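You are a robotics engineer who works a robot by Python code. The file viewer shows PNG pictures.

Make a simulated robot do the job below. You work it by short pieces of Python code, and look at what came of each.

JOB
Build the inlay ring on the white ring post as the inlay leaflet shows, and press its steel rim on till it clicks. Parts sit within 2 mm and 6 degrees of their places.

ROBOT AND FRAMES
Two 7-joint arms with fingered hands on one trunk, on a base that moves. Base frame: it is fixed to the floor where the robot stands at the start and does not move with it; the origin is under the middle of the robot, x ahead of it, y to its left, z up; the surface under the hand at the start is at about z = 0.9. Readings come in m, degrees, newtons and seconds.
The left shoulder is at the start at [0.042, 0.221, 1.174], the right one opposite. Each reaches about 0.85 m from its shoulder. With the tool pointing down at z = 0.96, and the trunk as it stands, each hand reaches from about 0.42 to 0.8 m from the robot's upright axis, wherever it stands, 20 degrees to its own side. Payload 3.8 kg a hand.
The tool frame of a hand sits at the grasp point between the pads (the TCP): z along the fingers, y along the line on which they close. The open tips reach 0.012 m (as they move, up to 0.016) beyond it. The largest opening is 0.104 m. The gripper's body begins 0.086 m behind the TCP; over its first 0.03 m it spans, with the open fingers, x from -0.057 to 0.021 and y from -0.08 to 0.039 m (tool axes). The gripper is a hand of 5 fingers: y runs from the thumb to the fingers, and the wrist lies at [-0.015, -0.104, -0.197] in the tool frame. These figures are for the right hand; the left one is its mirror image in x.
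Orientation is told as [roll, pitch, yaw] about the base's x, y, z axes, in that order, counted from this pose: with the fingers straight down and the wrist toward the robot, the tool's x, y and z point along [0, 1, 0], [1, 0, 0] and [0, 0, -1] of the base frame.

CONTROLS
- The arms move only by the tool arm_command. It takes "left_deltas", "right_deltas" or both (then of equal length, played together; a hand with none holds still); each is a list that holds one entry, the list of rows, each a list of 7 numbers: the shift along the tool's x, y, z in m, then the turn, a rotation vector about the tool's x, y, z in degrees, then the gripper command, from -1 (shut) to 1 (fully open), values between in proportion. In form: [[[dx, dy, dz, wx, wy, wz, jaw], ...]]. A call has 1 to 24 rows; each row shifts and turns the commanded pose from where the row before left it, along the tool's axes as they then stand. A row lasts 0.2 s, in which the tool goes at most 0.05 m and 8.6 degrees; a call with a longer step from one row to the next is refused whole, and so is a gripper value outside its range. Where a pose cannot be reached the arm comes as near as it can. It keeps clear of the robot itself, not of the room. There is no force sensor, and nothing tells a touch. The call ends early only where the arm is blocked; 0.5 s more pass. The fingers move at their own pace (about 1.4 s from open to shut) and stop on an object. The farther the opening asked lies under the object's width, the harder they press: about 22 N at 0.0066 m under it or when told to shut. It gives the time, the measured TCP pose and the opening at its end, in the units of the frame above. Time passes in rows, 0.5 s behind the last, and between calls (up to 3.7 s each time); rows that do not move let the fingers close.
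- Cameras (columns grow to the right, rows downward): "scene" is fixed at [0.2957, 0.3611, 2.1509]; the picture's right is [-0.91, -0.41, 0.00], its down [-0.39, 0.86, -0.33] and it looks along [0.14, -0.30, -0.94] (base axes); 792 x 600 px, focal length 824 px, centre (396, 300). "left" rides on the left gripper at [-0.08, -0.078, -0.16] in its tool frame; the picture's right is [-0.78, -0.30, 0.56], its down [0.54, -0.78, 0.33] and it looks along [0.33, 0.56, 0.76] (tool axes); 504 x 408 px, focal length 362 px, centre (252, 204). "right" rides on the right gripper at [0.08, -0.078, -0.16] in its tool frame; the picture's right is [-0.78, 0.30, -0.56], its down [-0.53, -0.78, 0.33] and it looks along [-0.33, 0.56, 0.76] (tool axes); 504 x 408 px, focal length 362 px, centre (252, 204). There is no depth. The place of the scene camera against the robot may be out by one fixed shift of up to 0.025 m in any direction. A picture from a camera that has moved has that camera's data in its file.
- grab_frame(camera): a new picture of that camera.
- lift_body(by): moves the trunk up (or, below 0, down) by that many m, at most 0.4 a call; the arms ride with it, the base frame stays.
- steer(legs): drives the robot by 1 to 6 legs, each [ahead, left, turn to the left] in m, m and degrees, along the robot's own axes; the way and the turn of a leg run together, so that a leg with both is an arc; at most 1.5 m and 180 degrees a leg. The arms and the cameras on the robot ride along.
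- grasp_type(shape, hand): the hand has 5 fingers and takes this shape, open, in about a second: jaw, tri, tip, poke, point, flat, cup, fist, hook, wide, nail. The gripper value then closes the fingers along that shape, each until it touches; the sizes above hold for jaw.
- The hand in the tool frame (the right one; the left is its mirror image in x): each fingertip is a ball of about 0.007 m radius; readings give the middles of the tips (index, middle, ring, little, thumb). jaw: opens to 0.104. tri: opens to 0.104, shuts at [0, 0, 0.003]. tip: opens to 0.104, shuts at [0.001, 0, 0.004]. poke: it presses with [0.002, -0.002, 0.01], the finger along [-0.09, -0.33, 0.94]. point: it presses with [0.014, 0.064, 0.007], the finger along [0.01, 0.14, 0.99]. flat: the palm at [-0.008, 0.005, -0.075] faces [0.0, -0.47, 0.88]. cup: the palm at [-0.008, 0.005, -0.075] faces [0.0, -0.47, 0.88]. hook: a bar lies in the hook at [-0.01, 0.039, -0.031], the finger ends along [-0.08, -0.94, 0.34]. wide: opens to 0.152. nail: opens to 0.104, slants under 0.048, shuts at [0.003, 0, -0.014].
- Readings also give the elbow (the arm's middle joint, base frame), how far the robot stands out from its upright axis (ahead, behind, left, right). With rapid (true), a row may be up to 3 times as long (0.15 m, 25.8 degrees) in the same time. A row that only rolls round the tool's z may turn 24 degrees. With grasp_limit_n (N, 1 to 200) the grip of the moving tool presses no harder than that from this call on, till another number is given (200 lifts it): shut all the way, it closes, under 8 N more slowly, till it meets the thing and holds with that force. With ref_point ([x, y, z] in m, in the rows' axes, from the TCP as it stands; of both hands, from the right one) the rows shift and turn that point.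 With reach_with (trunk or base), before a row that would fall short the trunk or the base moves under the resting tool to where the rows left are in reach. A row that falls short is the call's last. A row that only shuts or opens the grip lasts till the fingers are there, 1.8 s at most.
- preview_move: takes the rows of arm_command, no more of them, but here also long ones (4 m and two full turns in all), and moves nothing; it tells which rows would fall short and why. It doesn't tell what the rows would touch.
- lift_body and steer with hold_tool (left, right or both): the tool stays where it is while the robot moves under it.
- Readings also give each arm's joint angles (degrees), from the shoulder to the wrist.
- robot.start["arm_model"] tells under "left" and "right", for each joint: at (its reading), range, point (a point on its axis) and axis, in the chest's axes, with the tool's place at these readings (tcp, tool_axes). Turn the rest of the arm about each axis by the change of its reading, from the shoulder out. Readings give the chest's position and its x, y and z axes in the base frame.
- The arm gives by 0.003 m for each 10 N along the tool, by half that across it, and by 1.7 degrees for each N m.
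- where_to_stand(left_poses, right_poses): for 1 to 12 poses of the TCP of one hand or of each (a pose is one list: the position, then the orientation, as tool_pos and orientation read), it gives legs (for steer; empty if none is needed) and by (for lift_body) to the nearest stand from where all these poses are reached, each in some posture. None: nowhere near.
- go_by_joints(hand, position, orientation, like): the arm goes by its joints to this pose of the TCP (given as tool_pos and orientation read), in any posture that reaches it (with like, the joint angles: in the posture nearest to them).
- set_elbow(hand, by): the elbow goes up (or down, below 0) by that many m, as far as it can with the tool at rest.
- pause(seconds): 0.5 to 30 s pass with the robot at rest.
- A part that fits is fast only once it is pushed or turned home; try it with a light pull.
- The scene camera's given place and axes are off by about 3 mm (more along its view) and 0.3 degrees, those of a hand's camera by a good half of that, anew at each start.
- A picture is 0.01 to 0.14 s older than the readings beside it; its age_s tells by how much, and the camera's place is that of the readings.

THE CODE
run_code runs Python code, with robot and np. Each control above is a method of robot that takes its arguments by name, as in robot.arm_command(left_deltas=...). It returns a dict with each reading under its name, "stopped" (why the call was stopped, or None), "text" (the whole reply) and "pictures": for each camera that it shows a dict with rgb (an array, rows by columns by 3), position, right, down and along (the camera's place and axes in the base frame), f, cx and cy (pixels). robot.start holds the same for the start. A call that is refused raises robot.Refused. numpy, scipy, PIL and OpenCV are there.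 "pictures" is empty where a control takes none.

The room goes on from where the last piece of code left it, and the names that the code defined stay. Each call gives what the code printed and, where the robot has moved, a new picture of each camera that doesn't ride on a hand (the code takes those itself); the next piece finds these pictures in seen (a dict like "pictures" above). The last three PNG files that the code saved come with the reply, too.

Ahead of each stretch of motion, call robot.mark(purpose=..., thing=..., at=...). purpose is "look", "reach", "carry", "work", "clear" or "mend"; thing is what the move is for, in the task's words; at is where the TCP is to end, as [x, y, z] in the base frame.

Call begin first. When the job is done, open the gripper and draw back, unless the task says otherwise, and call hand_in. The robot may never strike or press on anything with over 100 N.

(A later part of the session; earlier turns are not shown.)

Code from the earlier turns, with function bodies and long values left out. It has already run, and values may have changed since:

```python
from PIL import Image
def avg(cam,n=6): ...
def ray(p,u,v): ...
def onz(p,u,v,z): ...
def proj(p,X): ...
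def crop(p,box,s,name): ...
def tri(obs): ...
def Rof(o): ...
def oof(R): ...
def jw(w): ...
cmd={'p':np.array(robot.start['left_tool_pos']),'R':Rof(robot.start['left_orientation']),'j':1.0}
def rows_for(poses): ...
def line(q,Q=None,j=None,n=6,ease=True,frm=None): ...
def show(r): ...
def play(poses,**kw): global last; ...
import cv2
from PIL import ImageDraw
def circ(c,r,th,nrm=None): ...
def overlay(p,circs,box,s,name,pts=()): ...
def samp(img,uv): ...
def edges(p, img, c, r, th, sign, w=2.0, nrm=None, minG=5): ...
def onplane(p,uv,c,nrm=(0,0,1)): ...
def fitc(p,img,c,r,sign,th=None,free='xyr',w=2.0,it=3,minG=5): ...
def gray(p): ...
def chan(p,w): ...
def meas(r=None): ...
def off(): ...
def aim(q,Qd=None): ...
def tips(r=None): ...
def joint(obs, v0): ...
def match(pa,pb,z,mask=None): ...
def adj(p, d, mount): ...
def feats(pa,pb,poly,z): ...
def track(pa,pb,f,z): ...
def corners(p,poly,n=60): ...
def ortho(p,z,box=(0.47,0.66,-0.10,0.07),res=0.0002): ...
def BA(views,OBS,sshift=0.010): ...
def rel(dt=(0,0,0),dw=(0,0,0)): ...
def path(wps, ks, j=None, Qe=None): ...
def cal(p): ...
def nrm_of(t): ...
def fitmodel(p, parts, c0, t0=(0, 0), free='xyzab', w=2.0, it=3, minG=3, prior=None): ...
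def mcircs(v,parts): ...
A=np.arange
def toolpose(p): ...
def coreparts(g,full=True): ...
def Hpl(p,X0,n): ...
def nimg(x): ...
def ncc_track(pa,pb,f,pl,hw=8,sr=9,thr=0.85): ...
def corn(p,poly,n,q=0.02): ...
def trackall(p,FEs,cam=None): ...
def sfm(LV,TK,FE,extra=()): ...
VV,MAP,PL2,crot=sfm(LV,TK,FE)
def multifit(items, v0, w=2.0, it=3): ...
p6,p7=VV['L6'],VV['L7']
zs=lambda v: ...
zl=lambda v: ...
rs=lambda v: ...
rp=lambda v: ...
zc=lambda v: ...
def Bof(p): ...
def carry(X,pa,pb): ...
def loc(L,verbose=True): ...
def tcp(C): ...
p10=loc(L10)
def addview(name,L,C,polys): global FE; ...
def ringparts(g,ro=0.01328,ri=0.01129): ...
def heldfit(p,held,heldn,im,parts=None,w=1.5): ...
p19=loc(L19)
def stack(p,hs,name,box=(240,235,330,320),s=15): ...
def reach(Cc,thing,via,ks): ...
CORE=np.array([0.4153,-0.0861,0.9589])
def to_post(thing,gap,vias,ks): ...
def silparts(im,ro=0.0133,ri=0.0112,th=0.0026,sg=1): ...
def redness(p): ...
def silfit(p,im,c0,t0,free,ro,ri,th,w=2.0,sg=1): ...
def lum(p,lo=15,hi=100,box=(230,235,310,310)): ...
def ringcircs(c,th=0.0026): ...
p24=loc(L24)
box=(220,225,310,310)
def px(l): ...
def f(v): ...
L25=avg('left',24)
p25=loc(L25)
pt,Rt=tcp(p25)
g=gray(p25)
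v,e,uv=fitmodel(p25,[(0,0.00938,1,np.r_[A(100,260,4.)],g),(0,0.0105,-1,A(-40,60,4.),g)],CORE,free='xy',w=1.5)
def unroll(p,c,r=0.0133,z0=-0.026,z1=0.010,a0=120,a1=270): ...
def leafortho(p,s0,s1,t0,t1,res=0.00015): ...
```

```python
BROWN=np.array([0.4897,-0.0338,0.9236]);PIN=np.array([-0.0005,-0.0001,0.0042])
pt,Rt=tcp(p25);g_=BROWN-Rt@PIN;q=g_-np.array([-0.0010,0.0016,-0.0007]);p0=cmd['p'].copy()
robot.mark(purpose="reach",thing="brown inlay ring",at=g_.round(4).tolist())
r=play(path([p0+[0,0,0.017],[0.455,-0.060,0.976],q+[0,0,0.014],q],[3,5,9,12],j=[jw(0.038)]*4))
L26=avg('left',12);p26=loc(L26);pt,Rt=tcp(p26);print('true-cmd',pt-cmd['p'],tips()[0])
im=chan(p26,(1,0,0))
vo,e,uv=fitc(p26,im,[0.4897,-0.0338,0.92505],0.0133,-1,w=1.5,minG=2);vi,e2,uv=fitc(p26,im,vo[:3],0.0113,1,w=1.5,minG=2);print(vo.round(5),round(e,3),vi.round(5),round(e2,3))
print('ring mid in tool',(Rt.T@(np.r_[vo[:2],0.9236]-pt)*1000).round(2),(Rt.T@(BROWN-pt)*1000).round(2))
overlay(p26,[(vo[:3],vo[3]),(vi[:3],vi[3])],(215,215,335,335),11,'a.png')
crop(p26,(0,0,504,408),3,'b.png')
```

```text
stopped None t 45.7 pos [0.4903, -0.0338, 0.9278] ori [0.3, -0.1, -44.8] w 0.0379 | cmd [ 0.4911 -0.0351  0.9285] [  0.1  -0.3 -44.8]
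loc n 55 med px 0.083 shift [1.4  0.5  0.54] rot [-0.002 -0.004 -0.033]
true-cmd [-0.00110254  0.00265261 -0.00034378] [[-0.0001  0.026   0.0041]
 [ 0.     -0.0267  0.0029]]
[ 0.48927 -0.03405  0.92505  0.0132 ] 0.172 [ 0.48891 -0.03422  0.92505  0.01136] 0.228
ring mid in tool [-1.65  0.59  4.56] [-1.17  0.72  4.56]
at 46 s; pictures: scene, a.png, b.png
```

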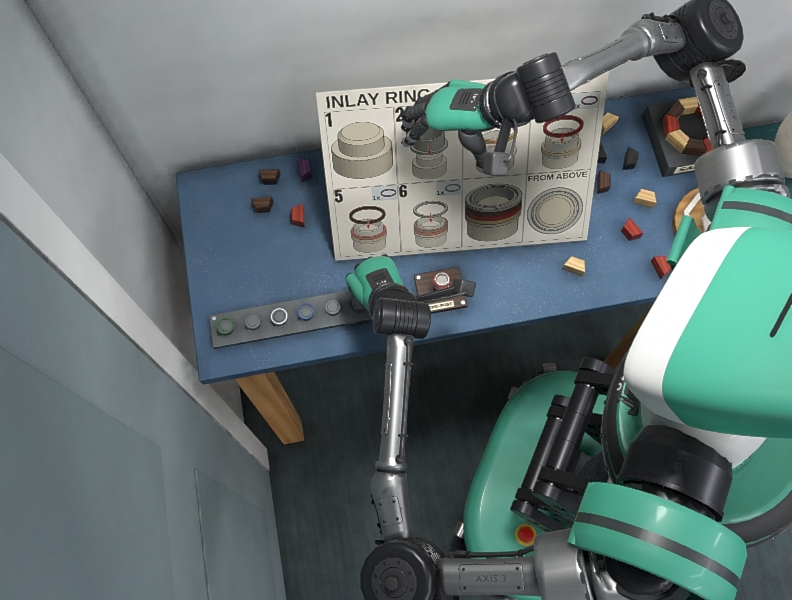

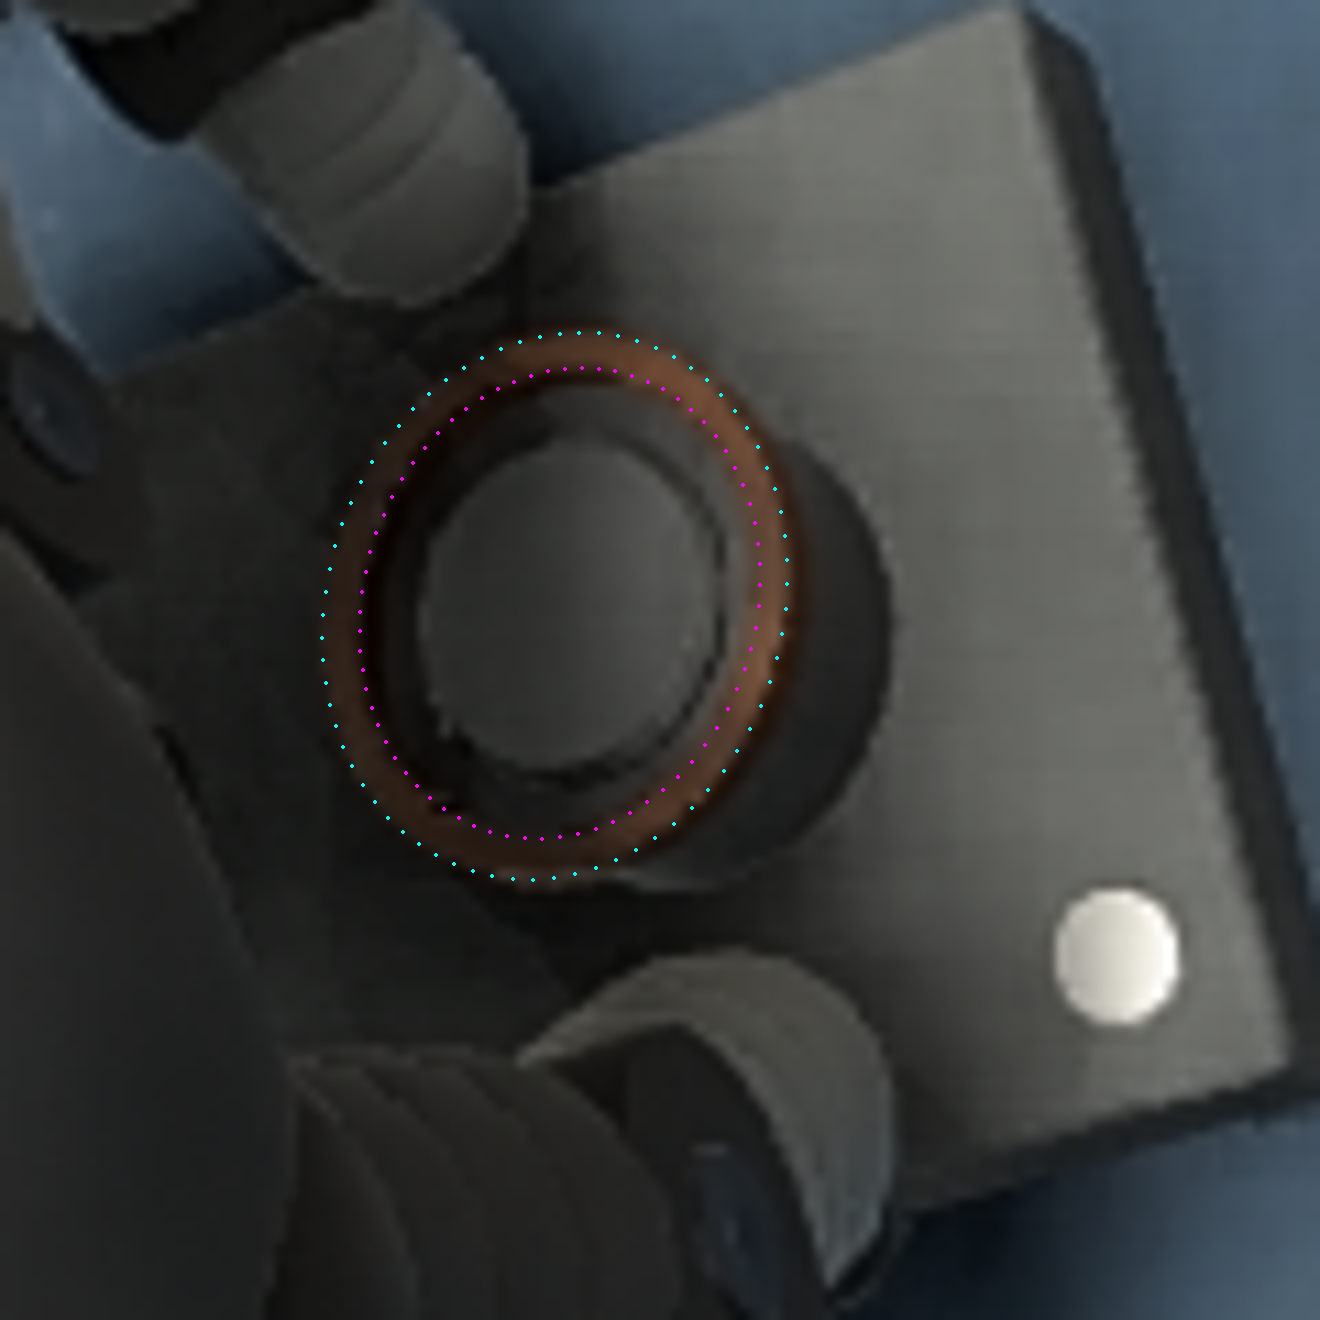

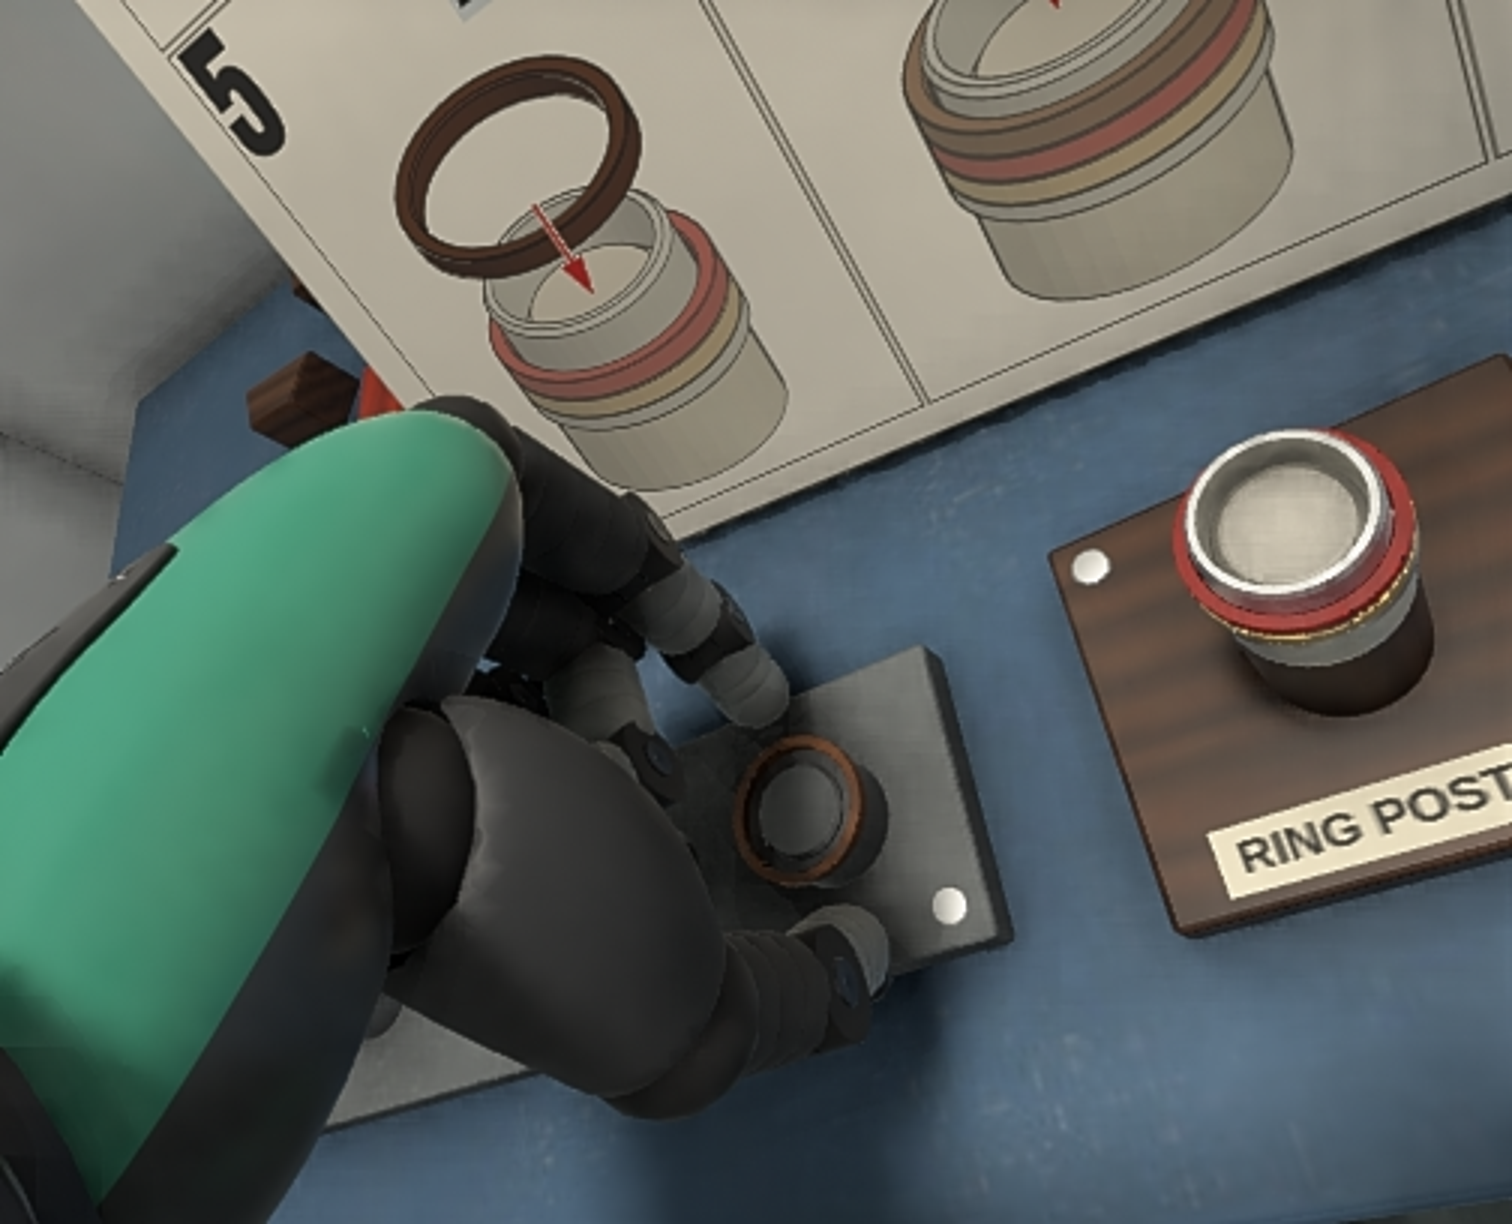

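```python
g=gray(p26)
vi,e,uv=fitc(p26,g,CORE,0.0094,1,w=2);vo,e2,uv2=fitc(p26,g,vi[:3],0.0104,-1,w=1.5);print('core top',((vi[:3]-CORE)*1000).round(2),vi[3],e,((vo[:3]-CORE)*1000).round(2),vo[3],e2)
crop(p26,(380,130,490,245),11,'b.png')
q=rel((-0.0005,0.0004,0.0002))
r=play([(q,cmd['R'],cmd['j']),(q,cmd['R'],-1.0)],grasp_limit_n=5)
L27=avg('left',16);p27=loc(L27);pt,Rt=tcp(p27);print('true-cmd',pt-cmd['p'],tips()[0])
im=chan(p27,(1,0,0));parts=ringparts(im,0.0132,0.01136)
for fr in ('xyzab','xyab','xy'):
    v27,e,uv=fitmodel(p27,parts,[0.4894,-0.0339,0.92505],free=fr,w=2.0,minG=2);print(v27.round(5),np.degrees(v27[3:]).round(1),e,(Rt.T@(v27[:3]-pt)*1000).round(2))
overlay(p27,mcircs(v27,parts),(215,215,335,335),11,'a.png')
```

```text
core top [ 0.13 -0.17  0.  ] 0.00943444366968949 0.05678385617288652 [ 0.15 -0.18  0.  ] 0.010438174842541316 0.05870165695742379
stopped None t 48.0 pos [0.4901, -0.0349, 0.9269] ori [0.3, -0.2, -44.8] w 0.0204 | cmd [ 0.491  -0.0358  0.9283] [  0.1  -0.3 -44.8]
loc n 54 med px 0.059 shift [-0.32  0.6  -0.72] rot [-0.013  0.026  0.009]
true-cmd [-0.00138364  0.00265246 -0.00122775] [[-0.0003  0.0175  0.0047]
 [-0.0005 -0.0197  0.0035]]
[ 0.48697 -0.03298  0.92709  0.02346  0.02576] [1.3 1.5] 0.21813805269991188 [-1.81 -2.   -0.03]
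[ 0.48839 -0.03302  0.92505  0.00439  0.00739] [0.3 0.4] 0.22503082104152594 [-0.84 -0.96  2.02]
[ 0.48842 -0.03304  0.92505  0.       0.     ] [0. 0.] 0.22432276240924334 [-0.84 -0.93  2.02]
at 48 s; pictures: scene, b.png, a.png
```

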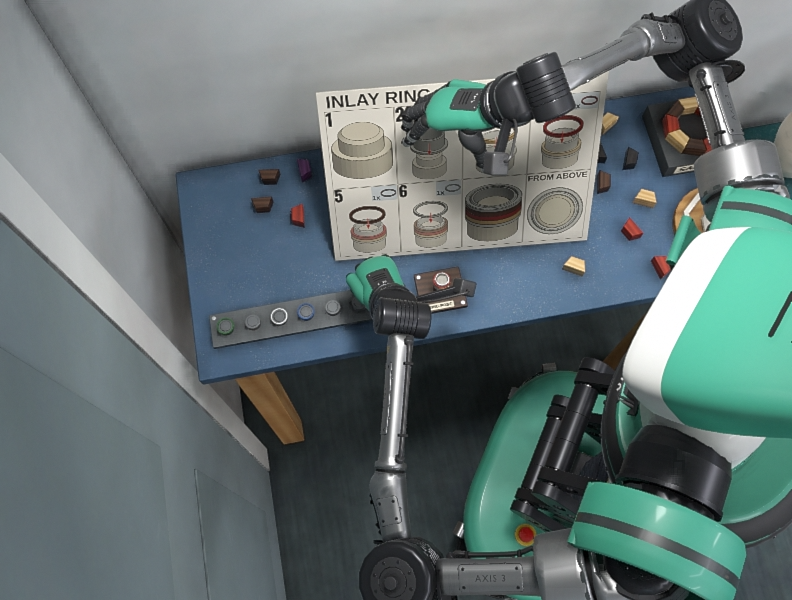

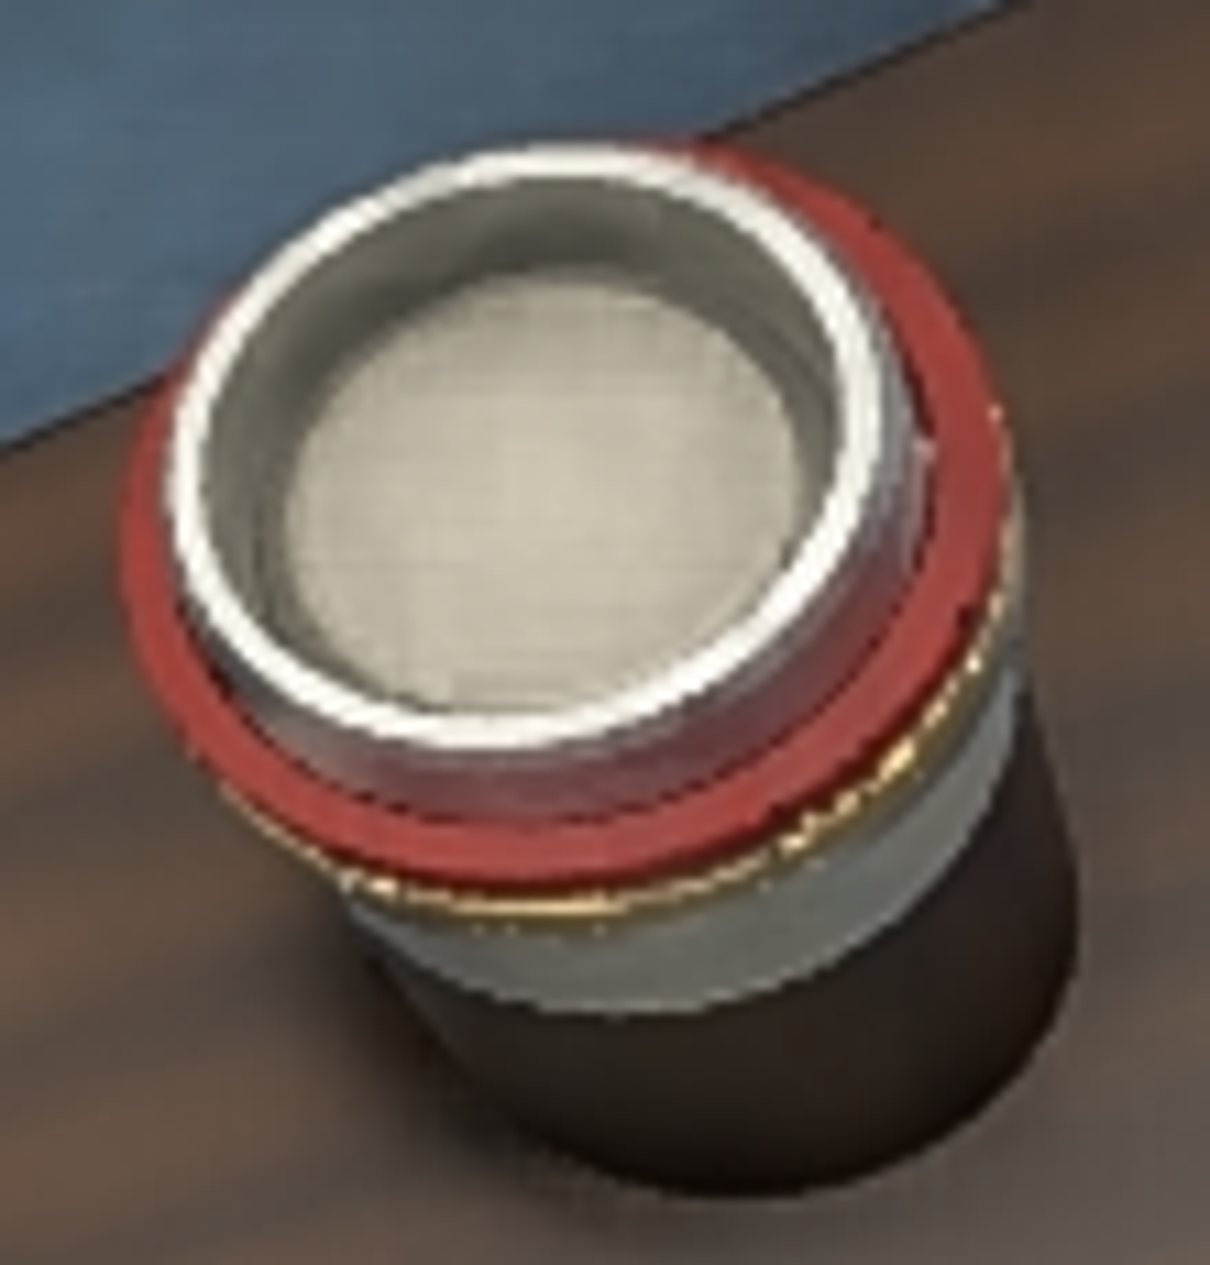

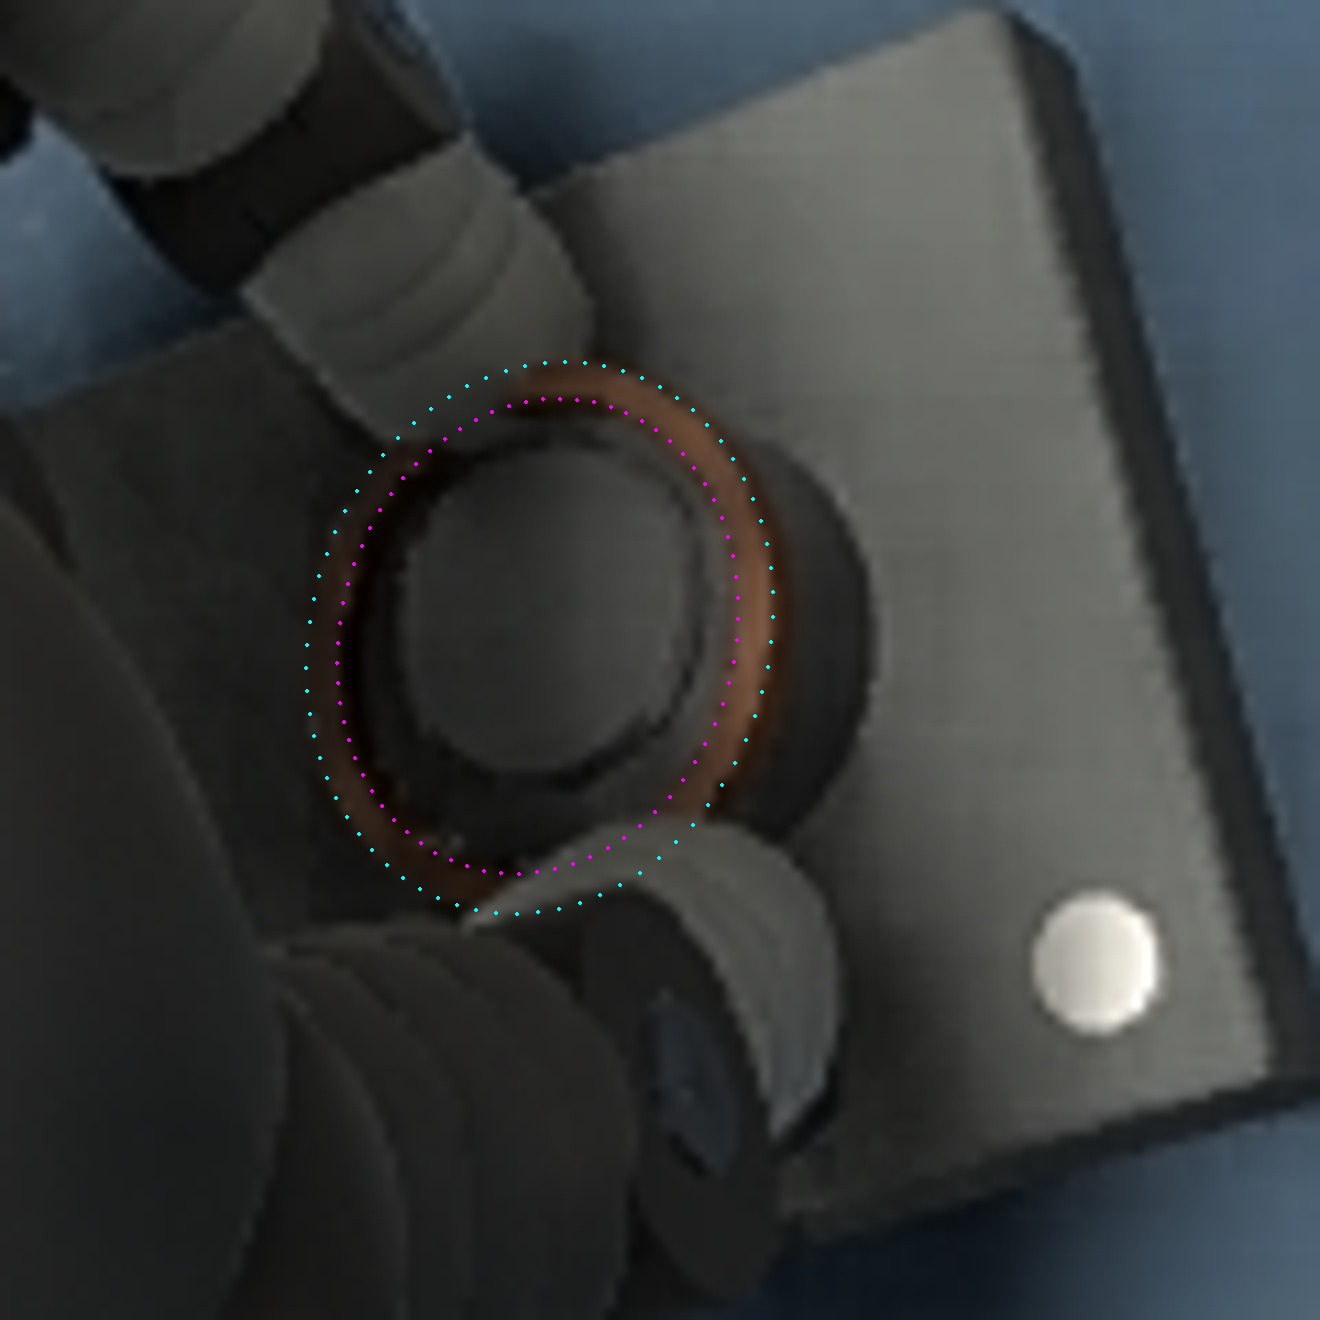

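```python
CORE=np.array([0.41544,-0.08627,0.9589]);TH=0.0029
held=Rt.T@(v27[:3]-pt);heldn=Rt.T@np.array([0,0,1.]);TCp=np.array([-0.0007,0.0020,-0.0007])
r=to_post("brown inlay ring",0.003,[[0.470,-0.050,0.976]],[2,5,8,11])
L28=avg('left',24);p28=loc(L28);pt,Rt=tcp(p28);print('true-cmd',pt-cmd['p'],tips()[0])
c=pt+Rt@held;print('offset',((c-CORE)*1000).round(2))
g=gray(p28)
parts=[(0,0.0131,1,np.r_[A(340,440,3.)],g),(-0.0027,0.0130,1,A(162,235,3.),g),(-0.0027,0.0113,-1,A(340,430,3.),g)]
vv,e,uv=fitmodel(p28,parts,c,(0,0),free='xy',w=1.5,minG=2);print(((vv[:3]-CORE)*1000).round(2),round(e,3),(Rt.T@(vv[:3]-pt)*1000).round(2))
overlay(lum(p28),ringcircs(c,TH)+[(CORE,0.0094)],(230,235,310,310),14,'a.png')
crop(lum(p28),(230,235,310,310),14,'b.png');crop(lum(p27,5,80),(230,235,310,310),14,'c.png')
```

```text
stopped None t 50.7 pos [0.4172, -0.0867, 0.9701] ori [0.3, -0.2, -44.7] w 0.0 | cmd [ 0.4174 -0.0883  0.9675] [  0.1  -0.3 -44.8]
loc n 147 med px 0.041 shift [ 0.65 -0.54 -1.  ] rot [-0.056  0.011 -0.068]
true-cmd [-0.0006275   0.00220572  0.00207956] [[-0.0022  0.0038  0.0047]
 [ 0.0004 -0.0059  0.0033]]
offset [0.08 0.2  8.68]
[-0.09  0.46  8.68] 0.348 [-0.78 -1.23  2.02]
at 51 s; pictures: scene, a.png, b.png, c.png
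```

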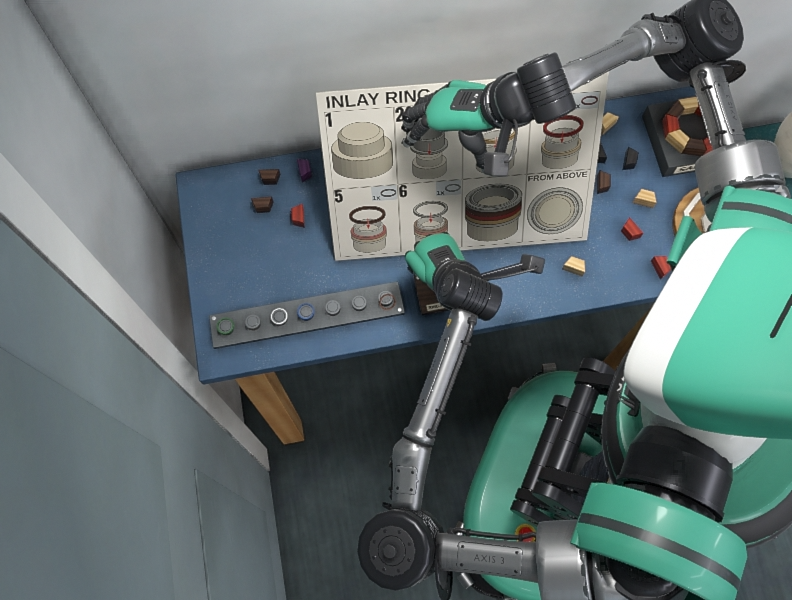

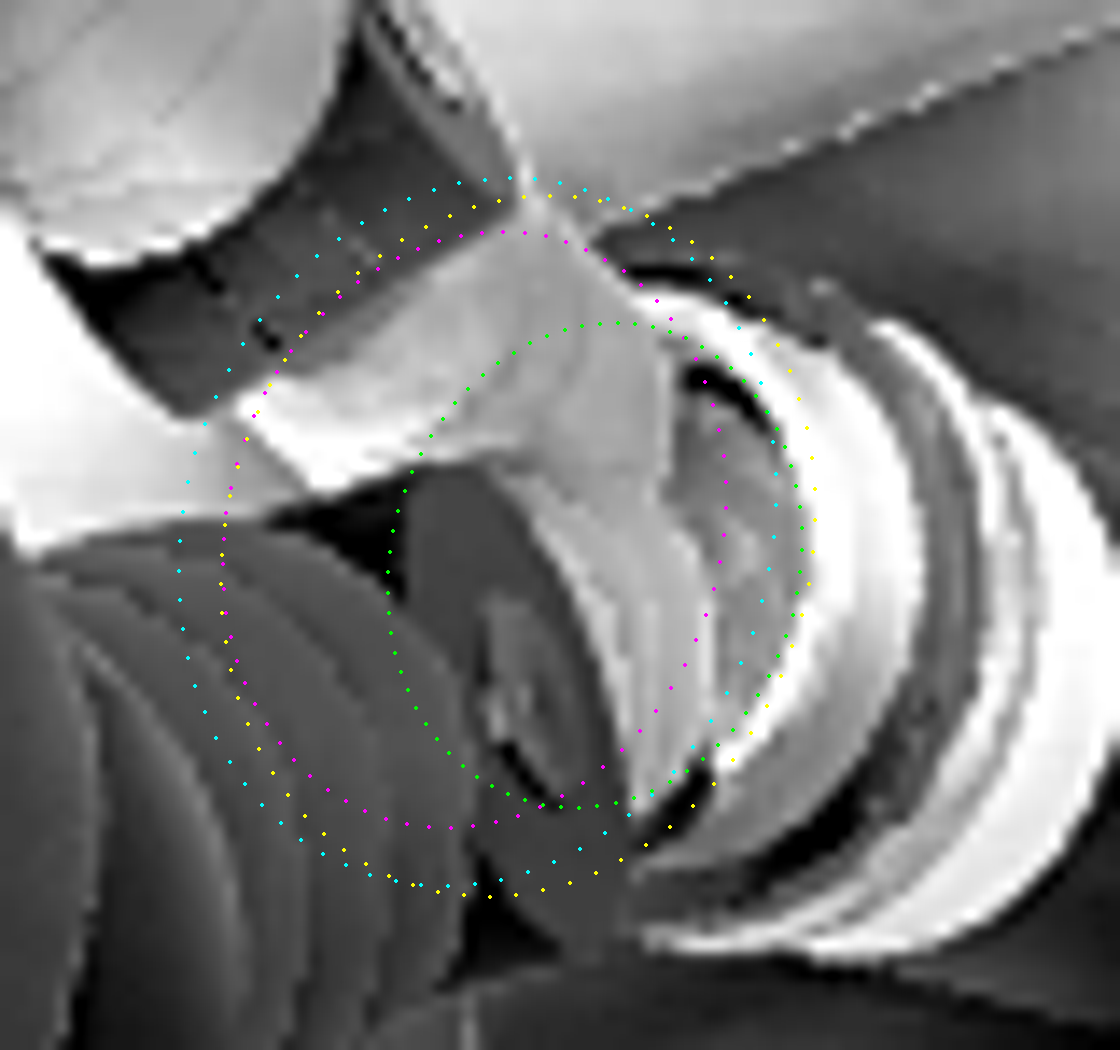

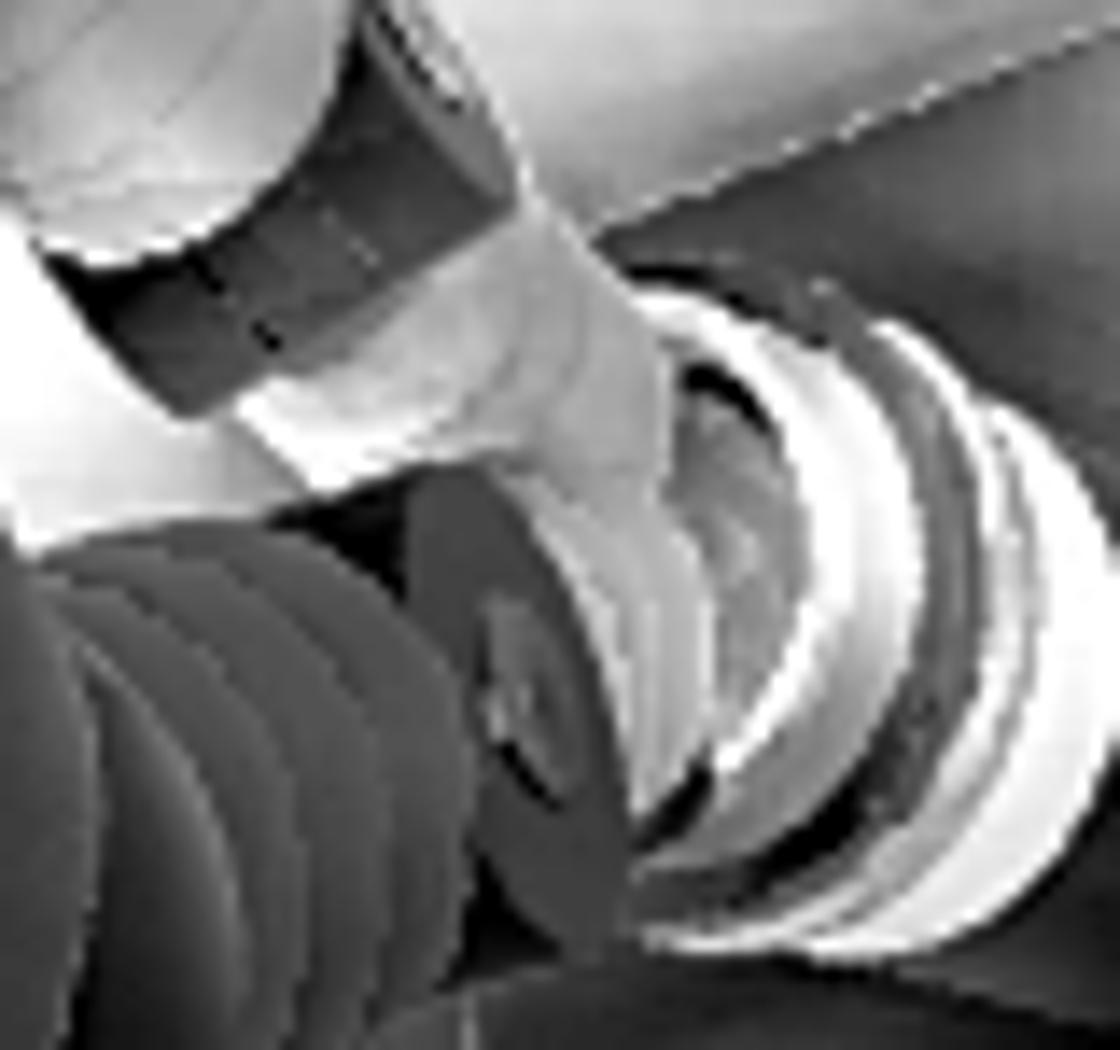

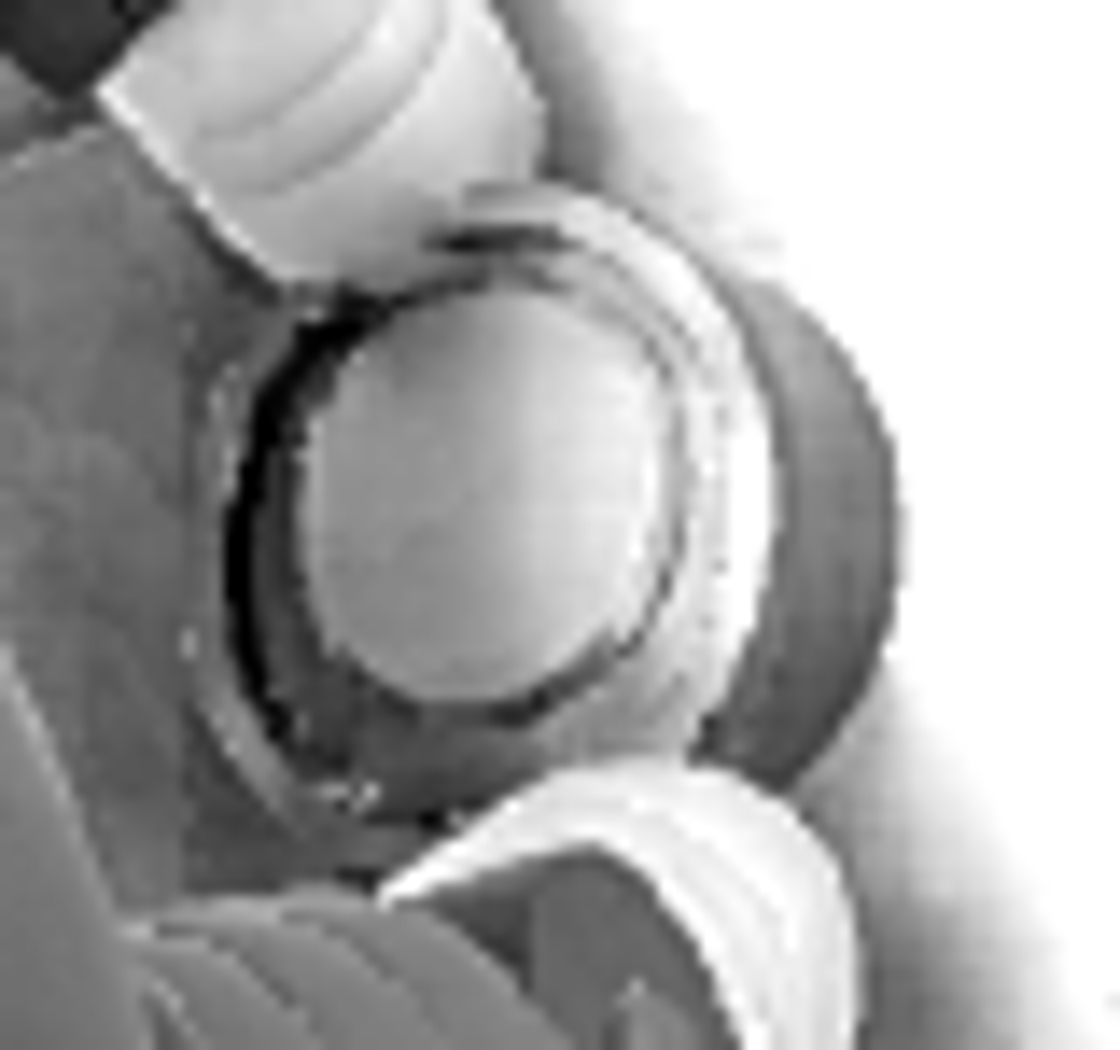

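```python
S2=avg('scene',12);R2=avg('right',12)
crop(S2,(340,275,420,330),16,'a.png');crop(R2,(0,170,60,260),12,'b.png');crop(p28,(0,0,504,408),3,'c.png')
```

```text
at 51 s; pictures: a.png, b.png, c.png
```

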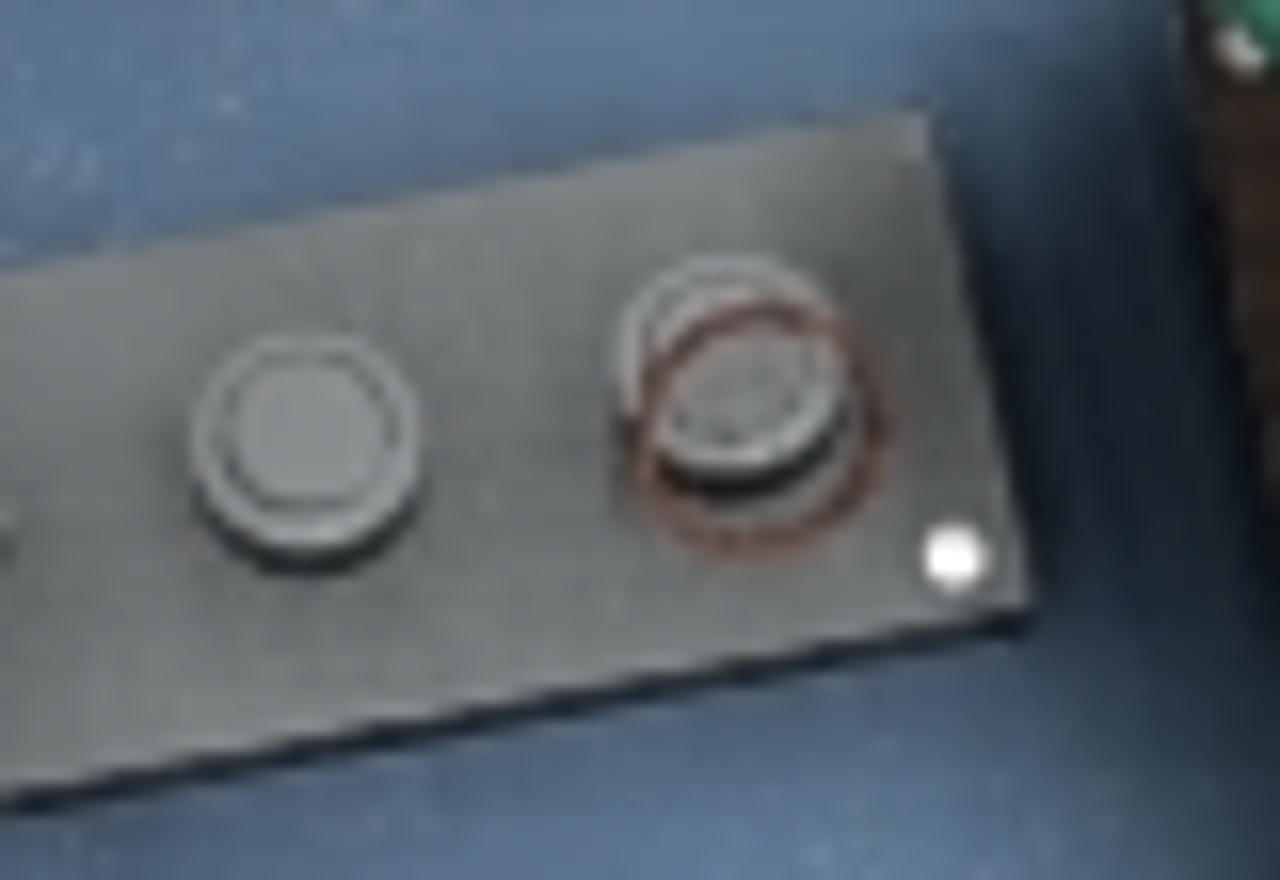

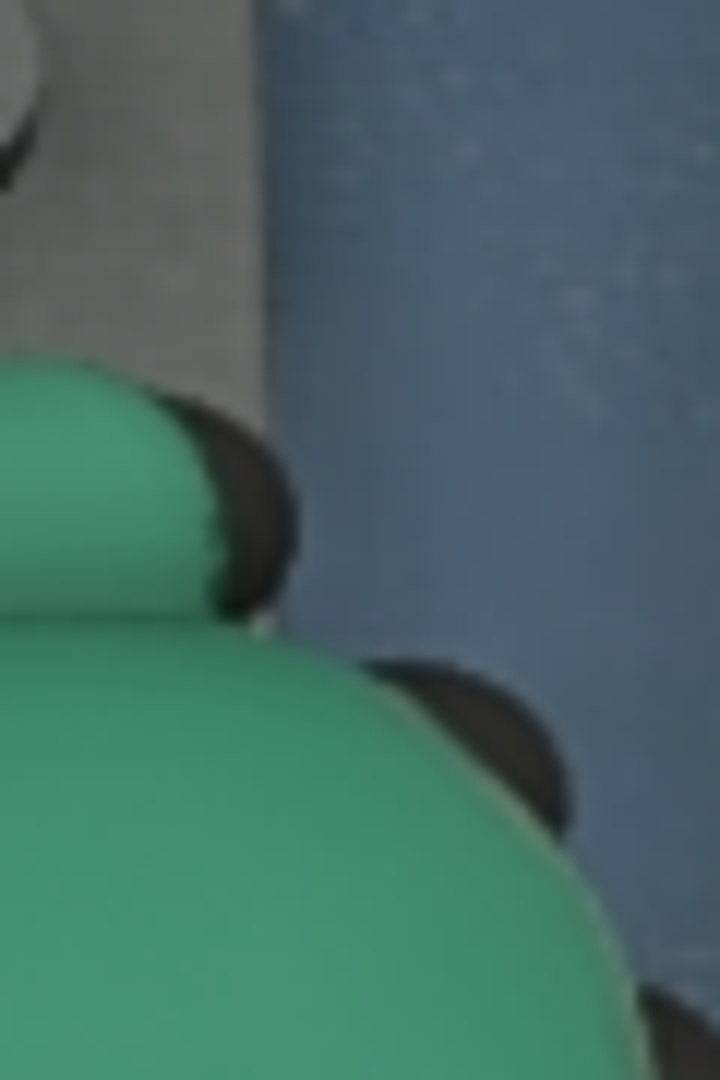

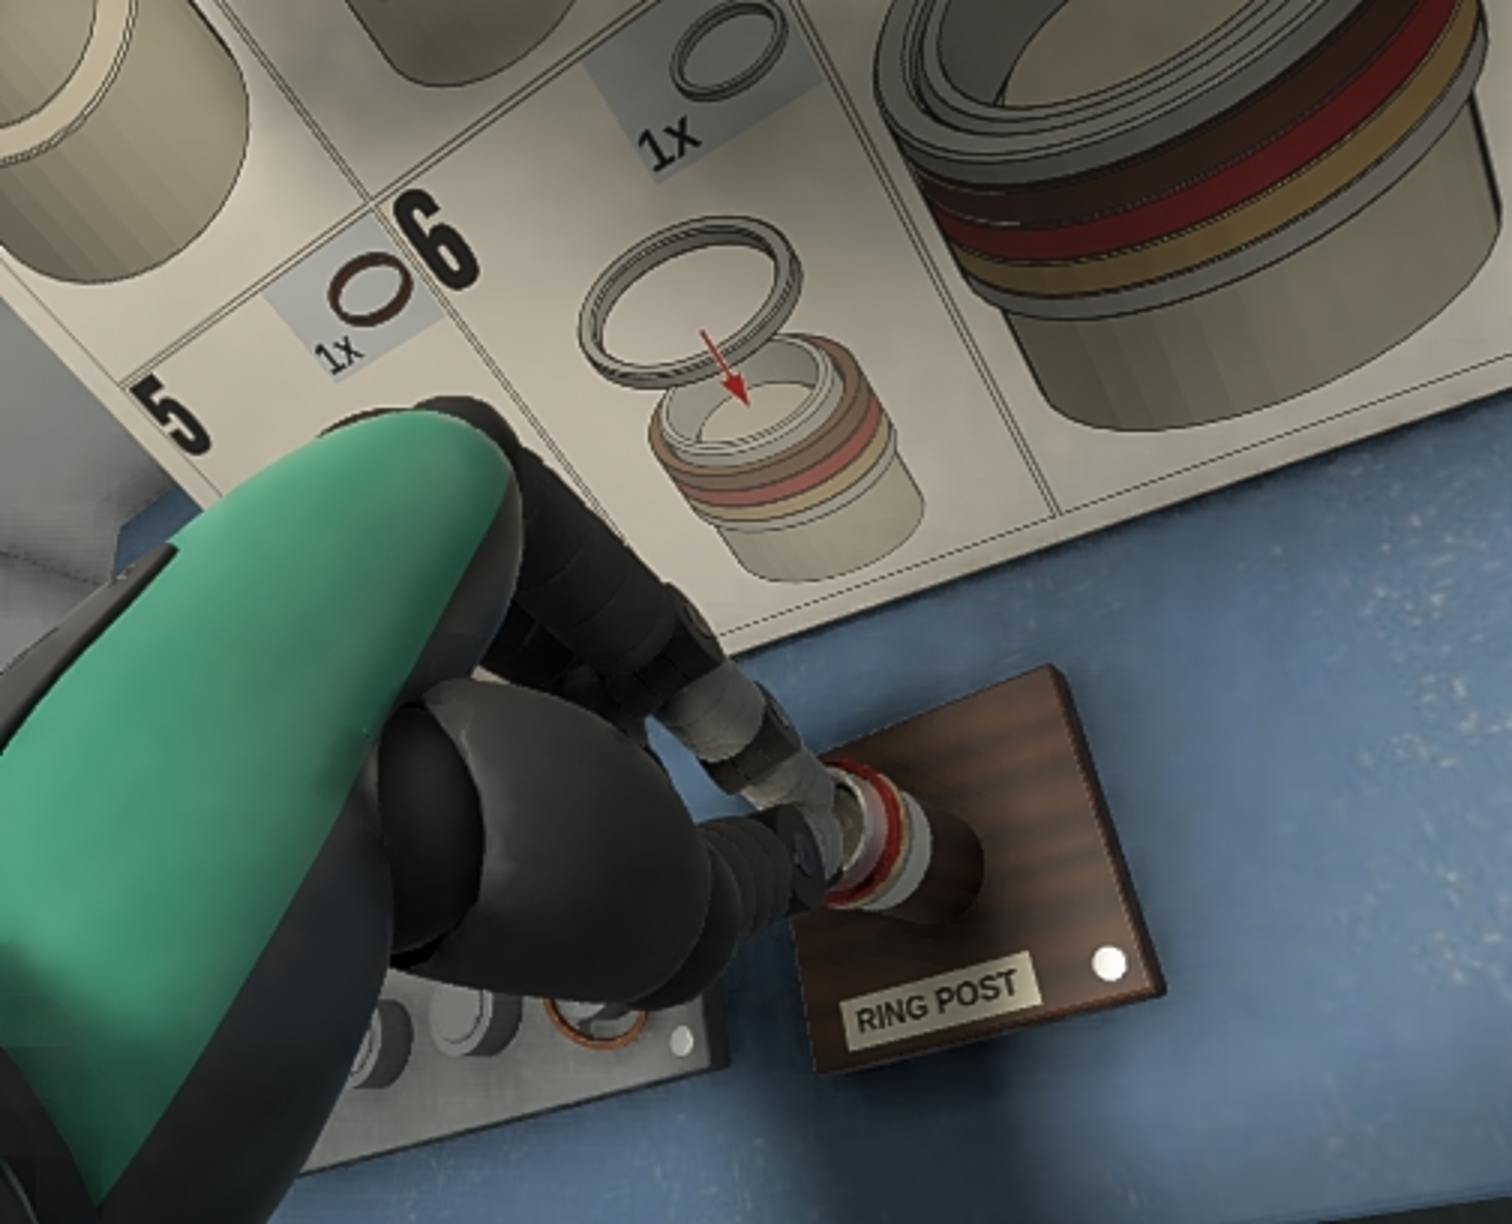

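```python
p0=cmd['p'].copy();q=np.array([0.4885,-0.0325,0.953])
robot.mark(purpose="mend",thing="brown inlay ring",at=q.tolist())
r=play(path([p0+[0,0,0.012],[0.455,-0.058,0.980],q],[2,5,9],j=[-1,jw(0.022),jw(0.052)]))
L29=avg('left',24);p29=loc(L29);pt,Rt=tcp(p29);print('true-cmd',pt-cmd['p'],tips()[0])
crop(p29,(235,225,345,335),12,'a.png');crop(lum(p29,10,120),(235,225,345,335),12,'b.png');crop(p29,(0,0,504,408),3,'c.png')
```

```text
stopped None t 53.0 pos [0.4869, -0.0308, 0.9506] ori [0.2, 0.0, -44.8] w 0.0468 | cmd [ 0.4885 -0.0325  0.953 ] [  0.1  -0.3 -44.8]
loc n 80 med px 0.053 shift [ 0.34 -0.39 -0.94] rot [-0.011  0.008 -0.019]
true-cmd [-0.00141892  0.00237055 -0.00172406] [[ 0.      0.032   0.0036]
 [-0.0001 -0.0327  0.0026]]
at 53 s; pictures: scene, a.png, b.png, c.png
```

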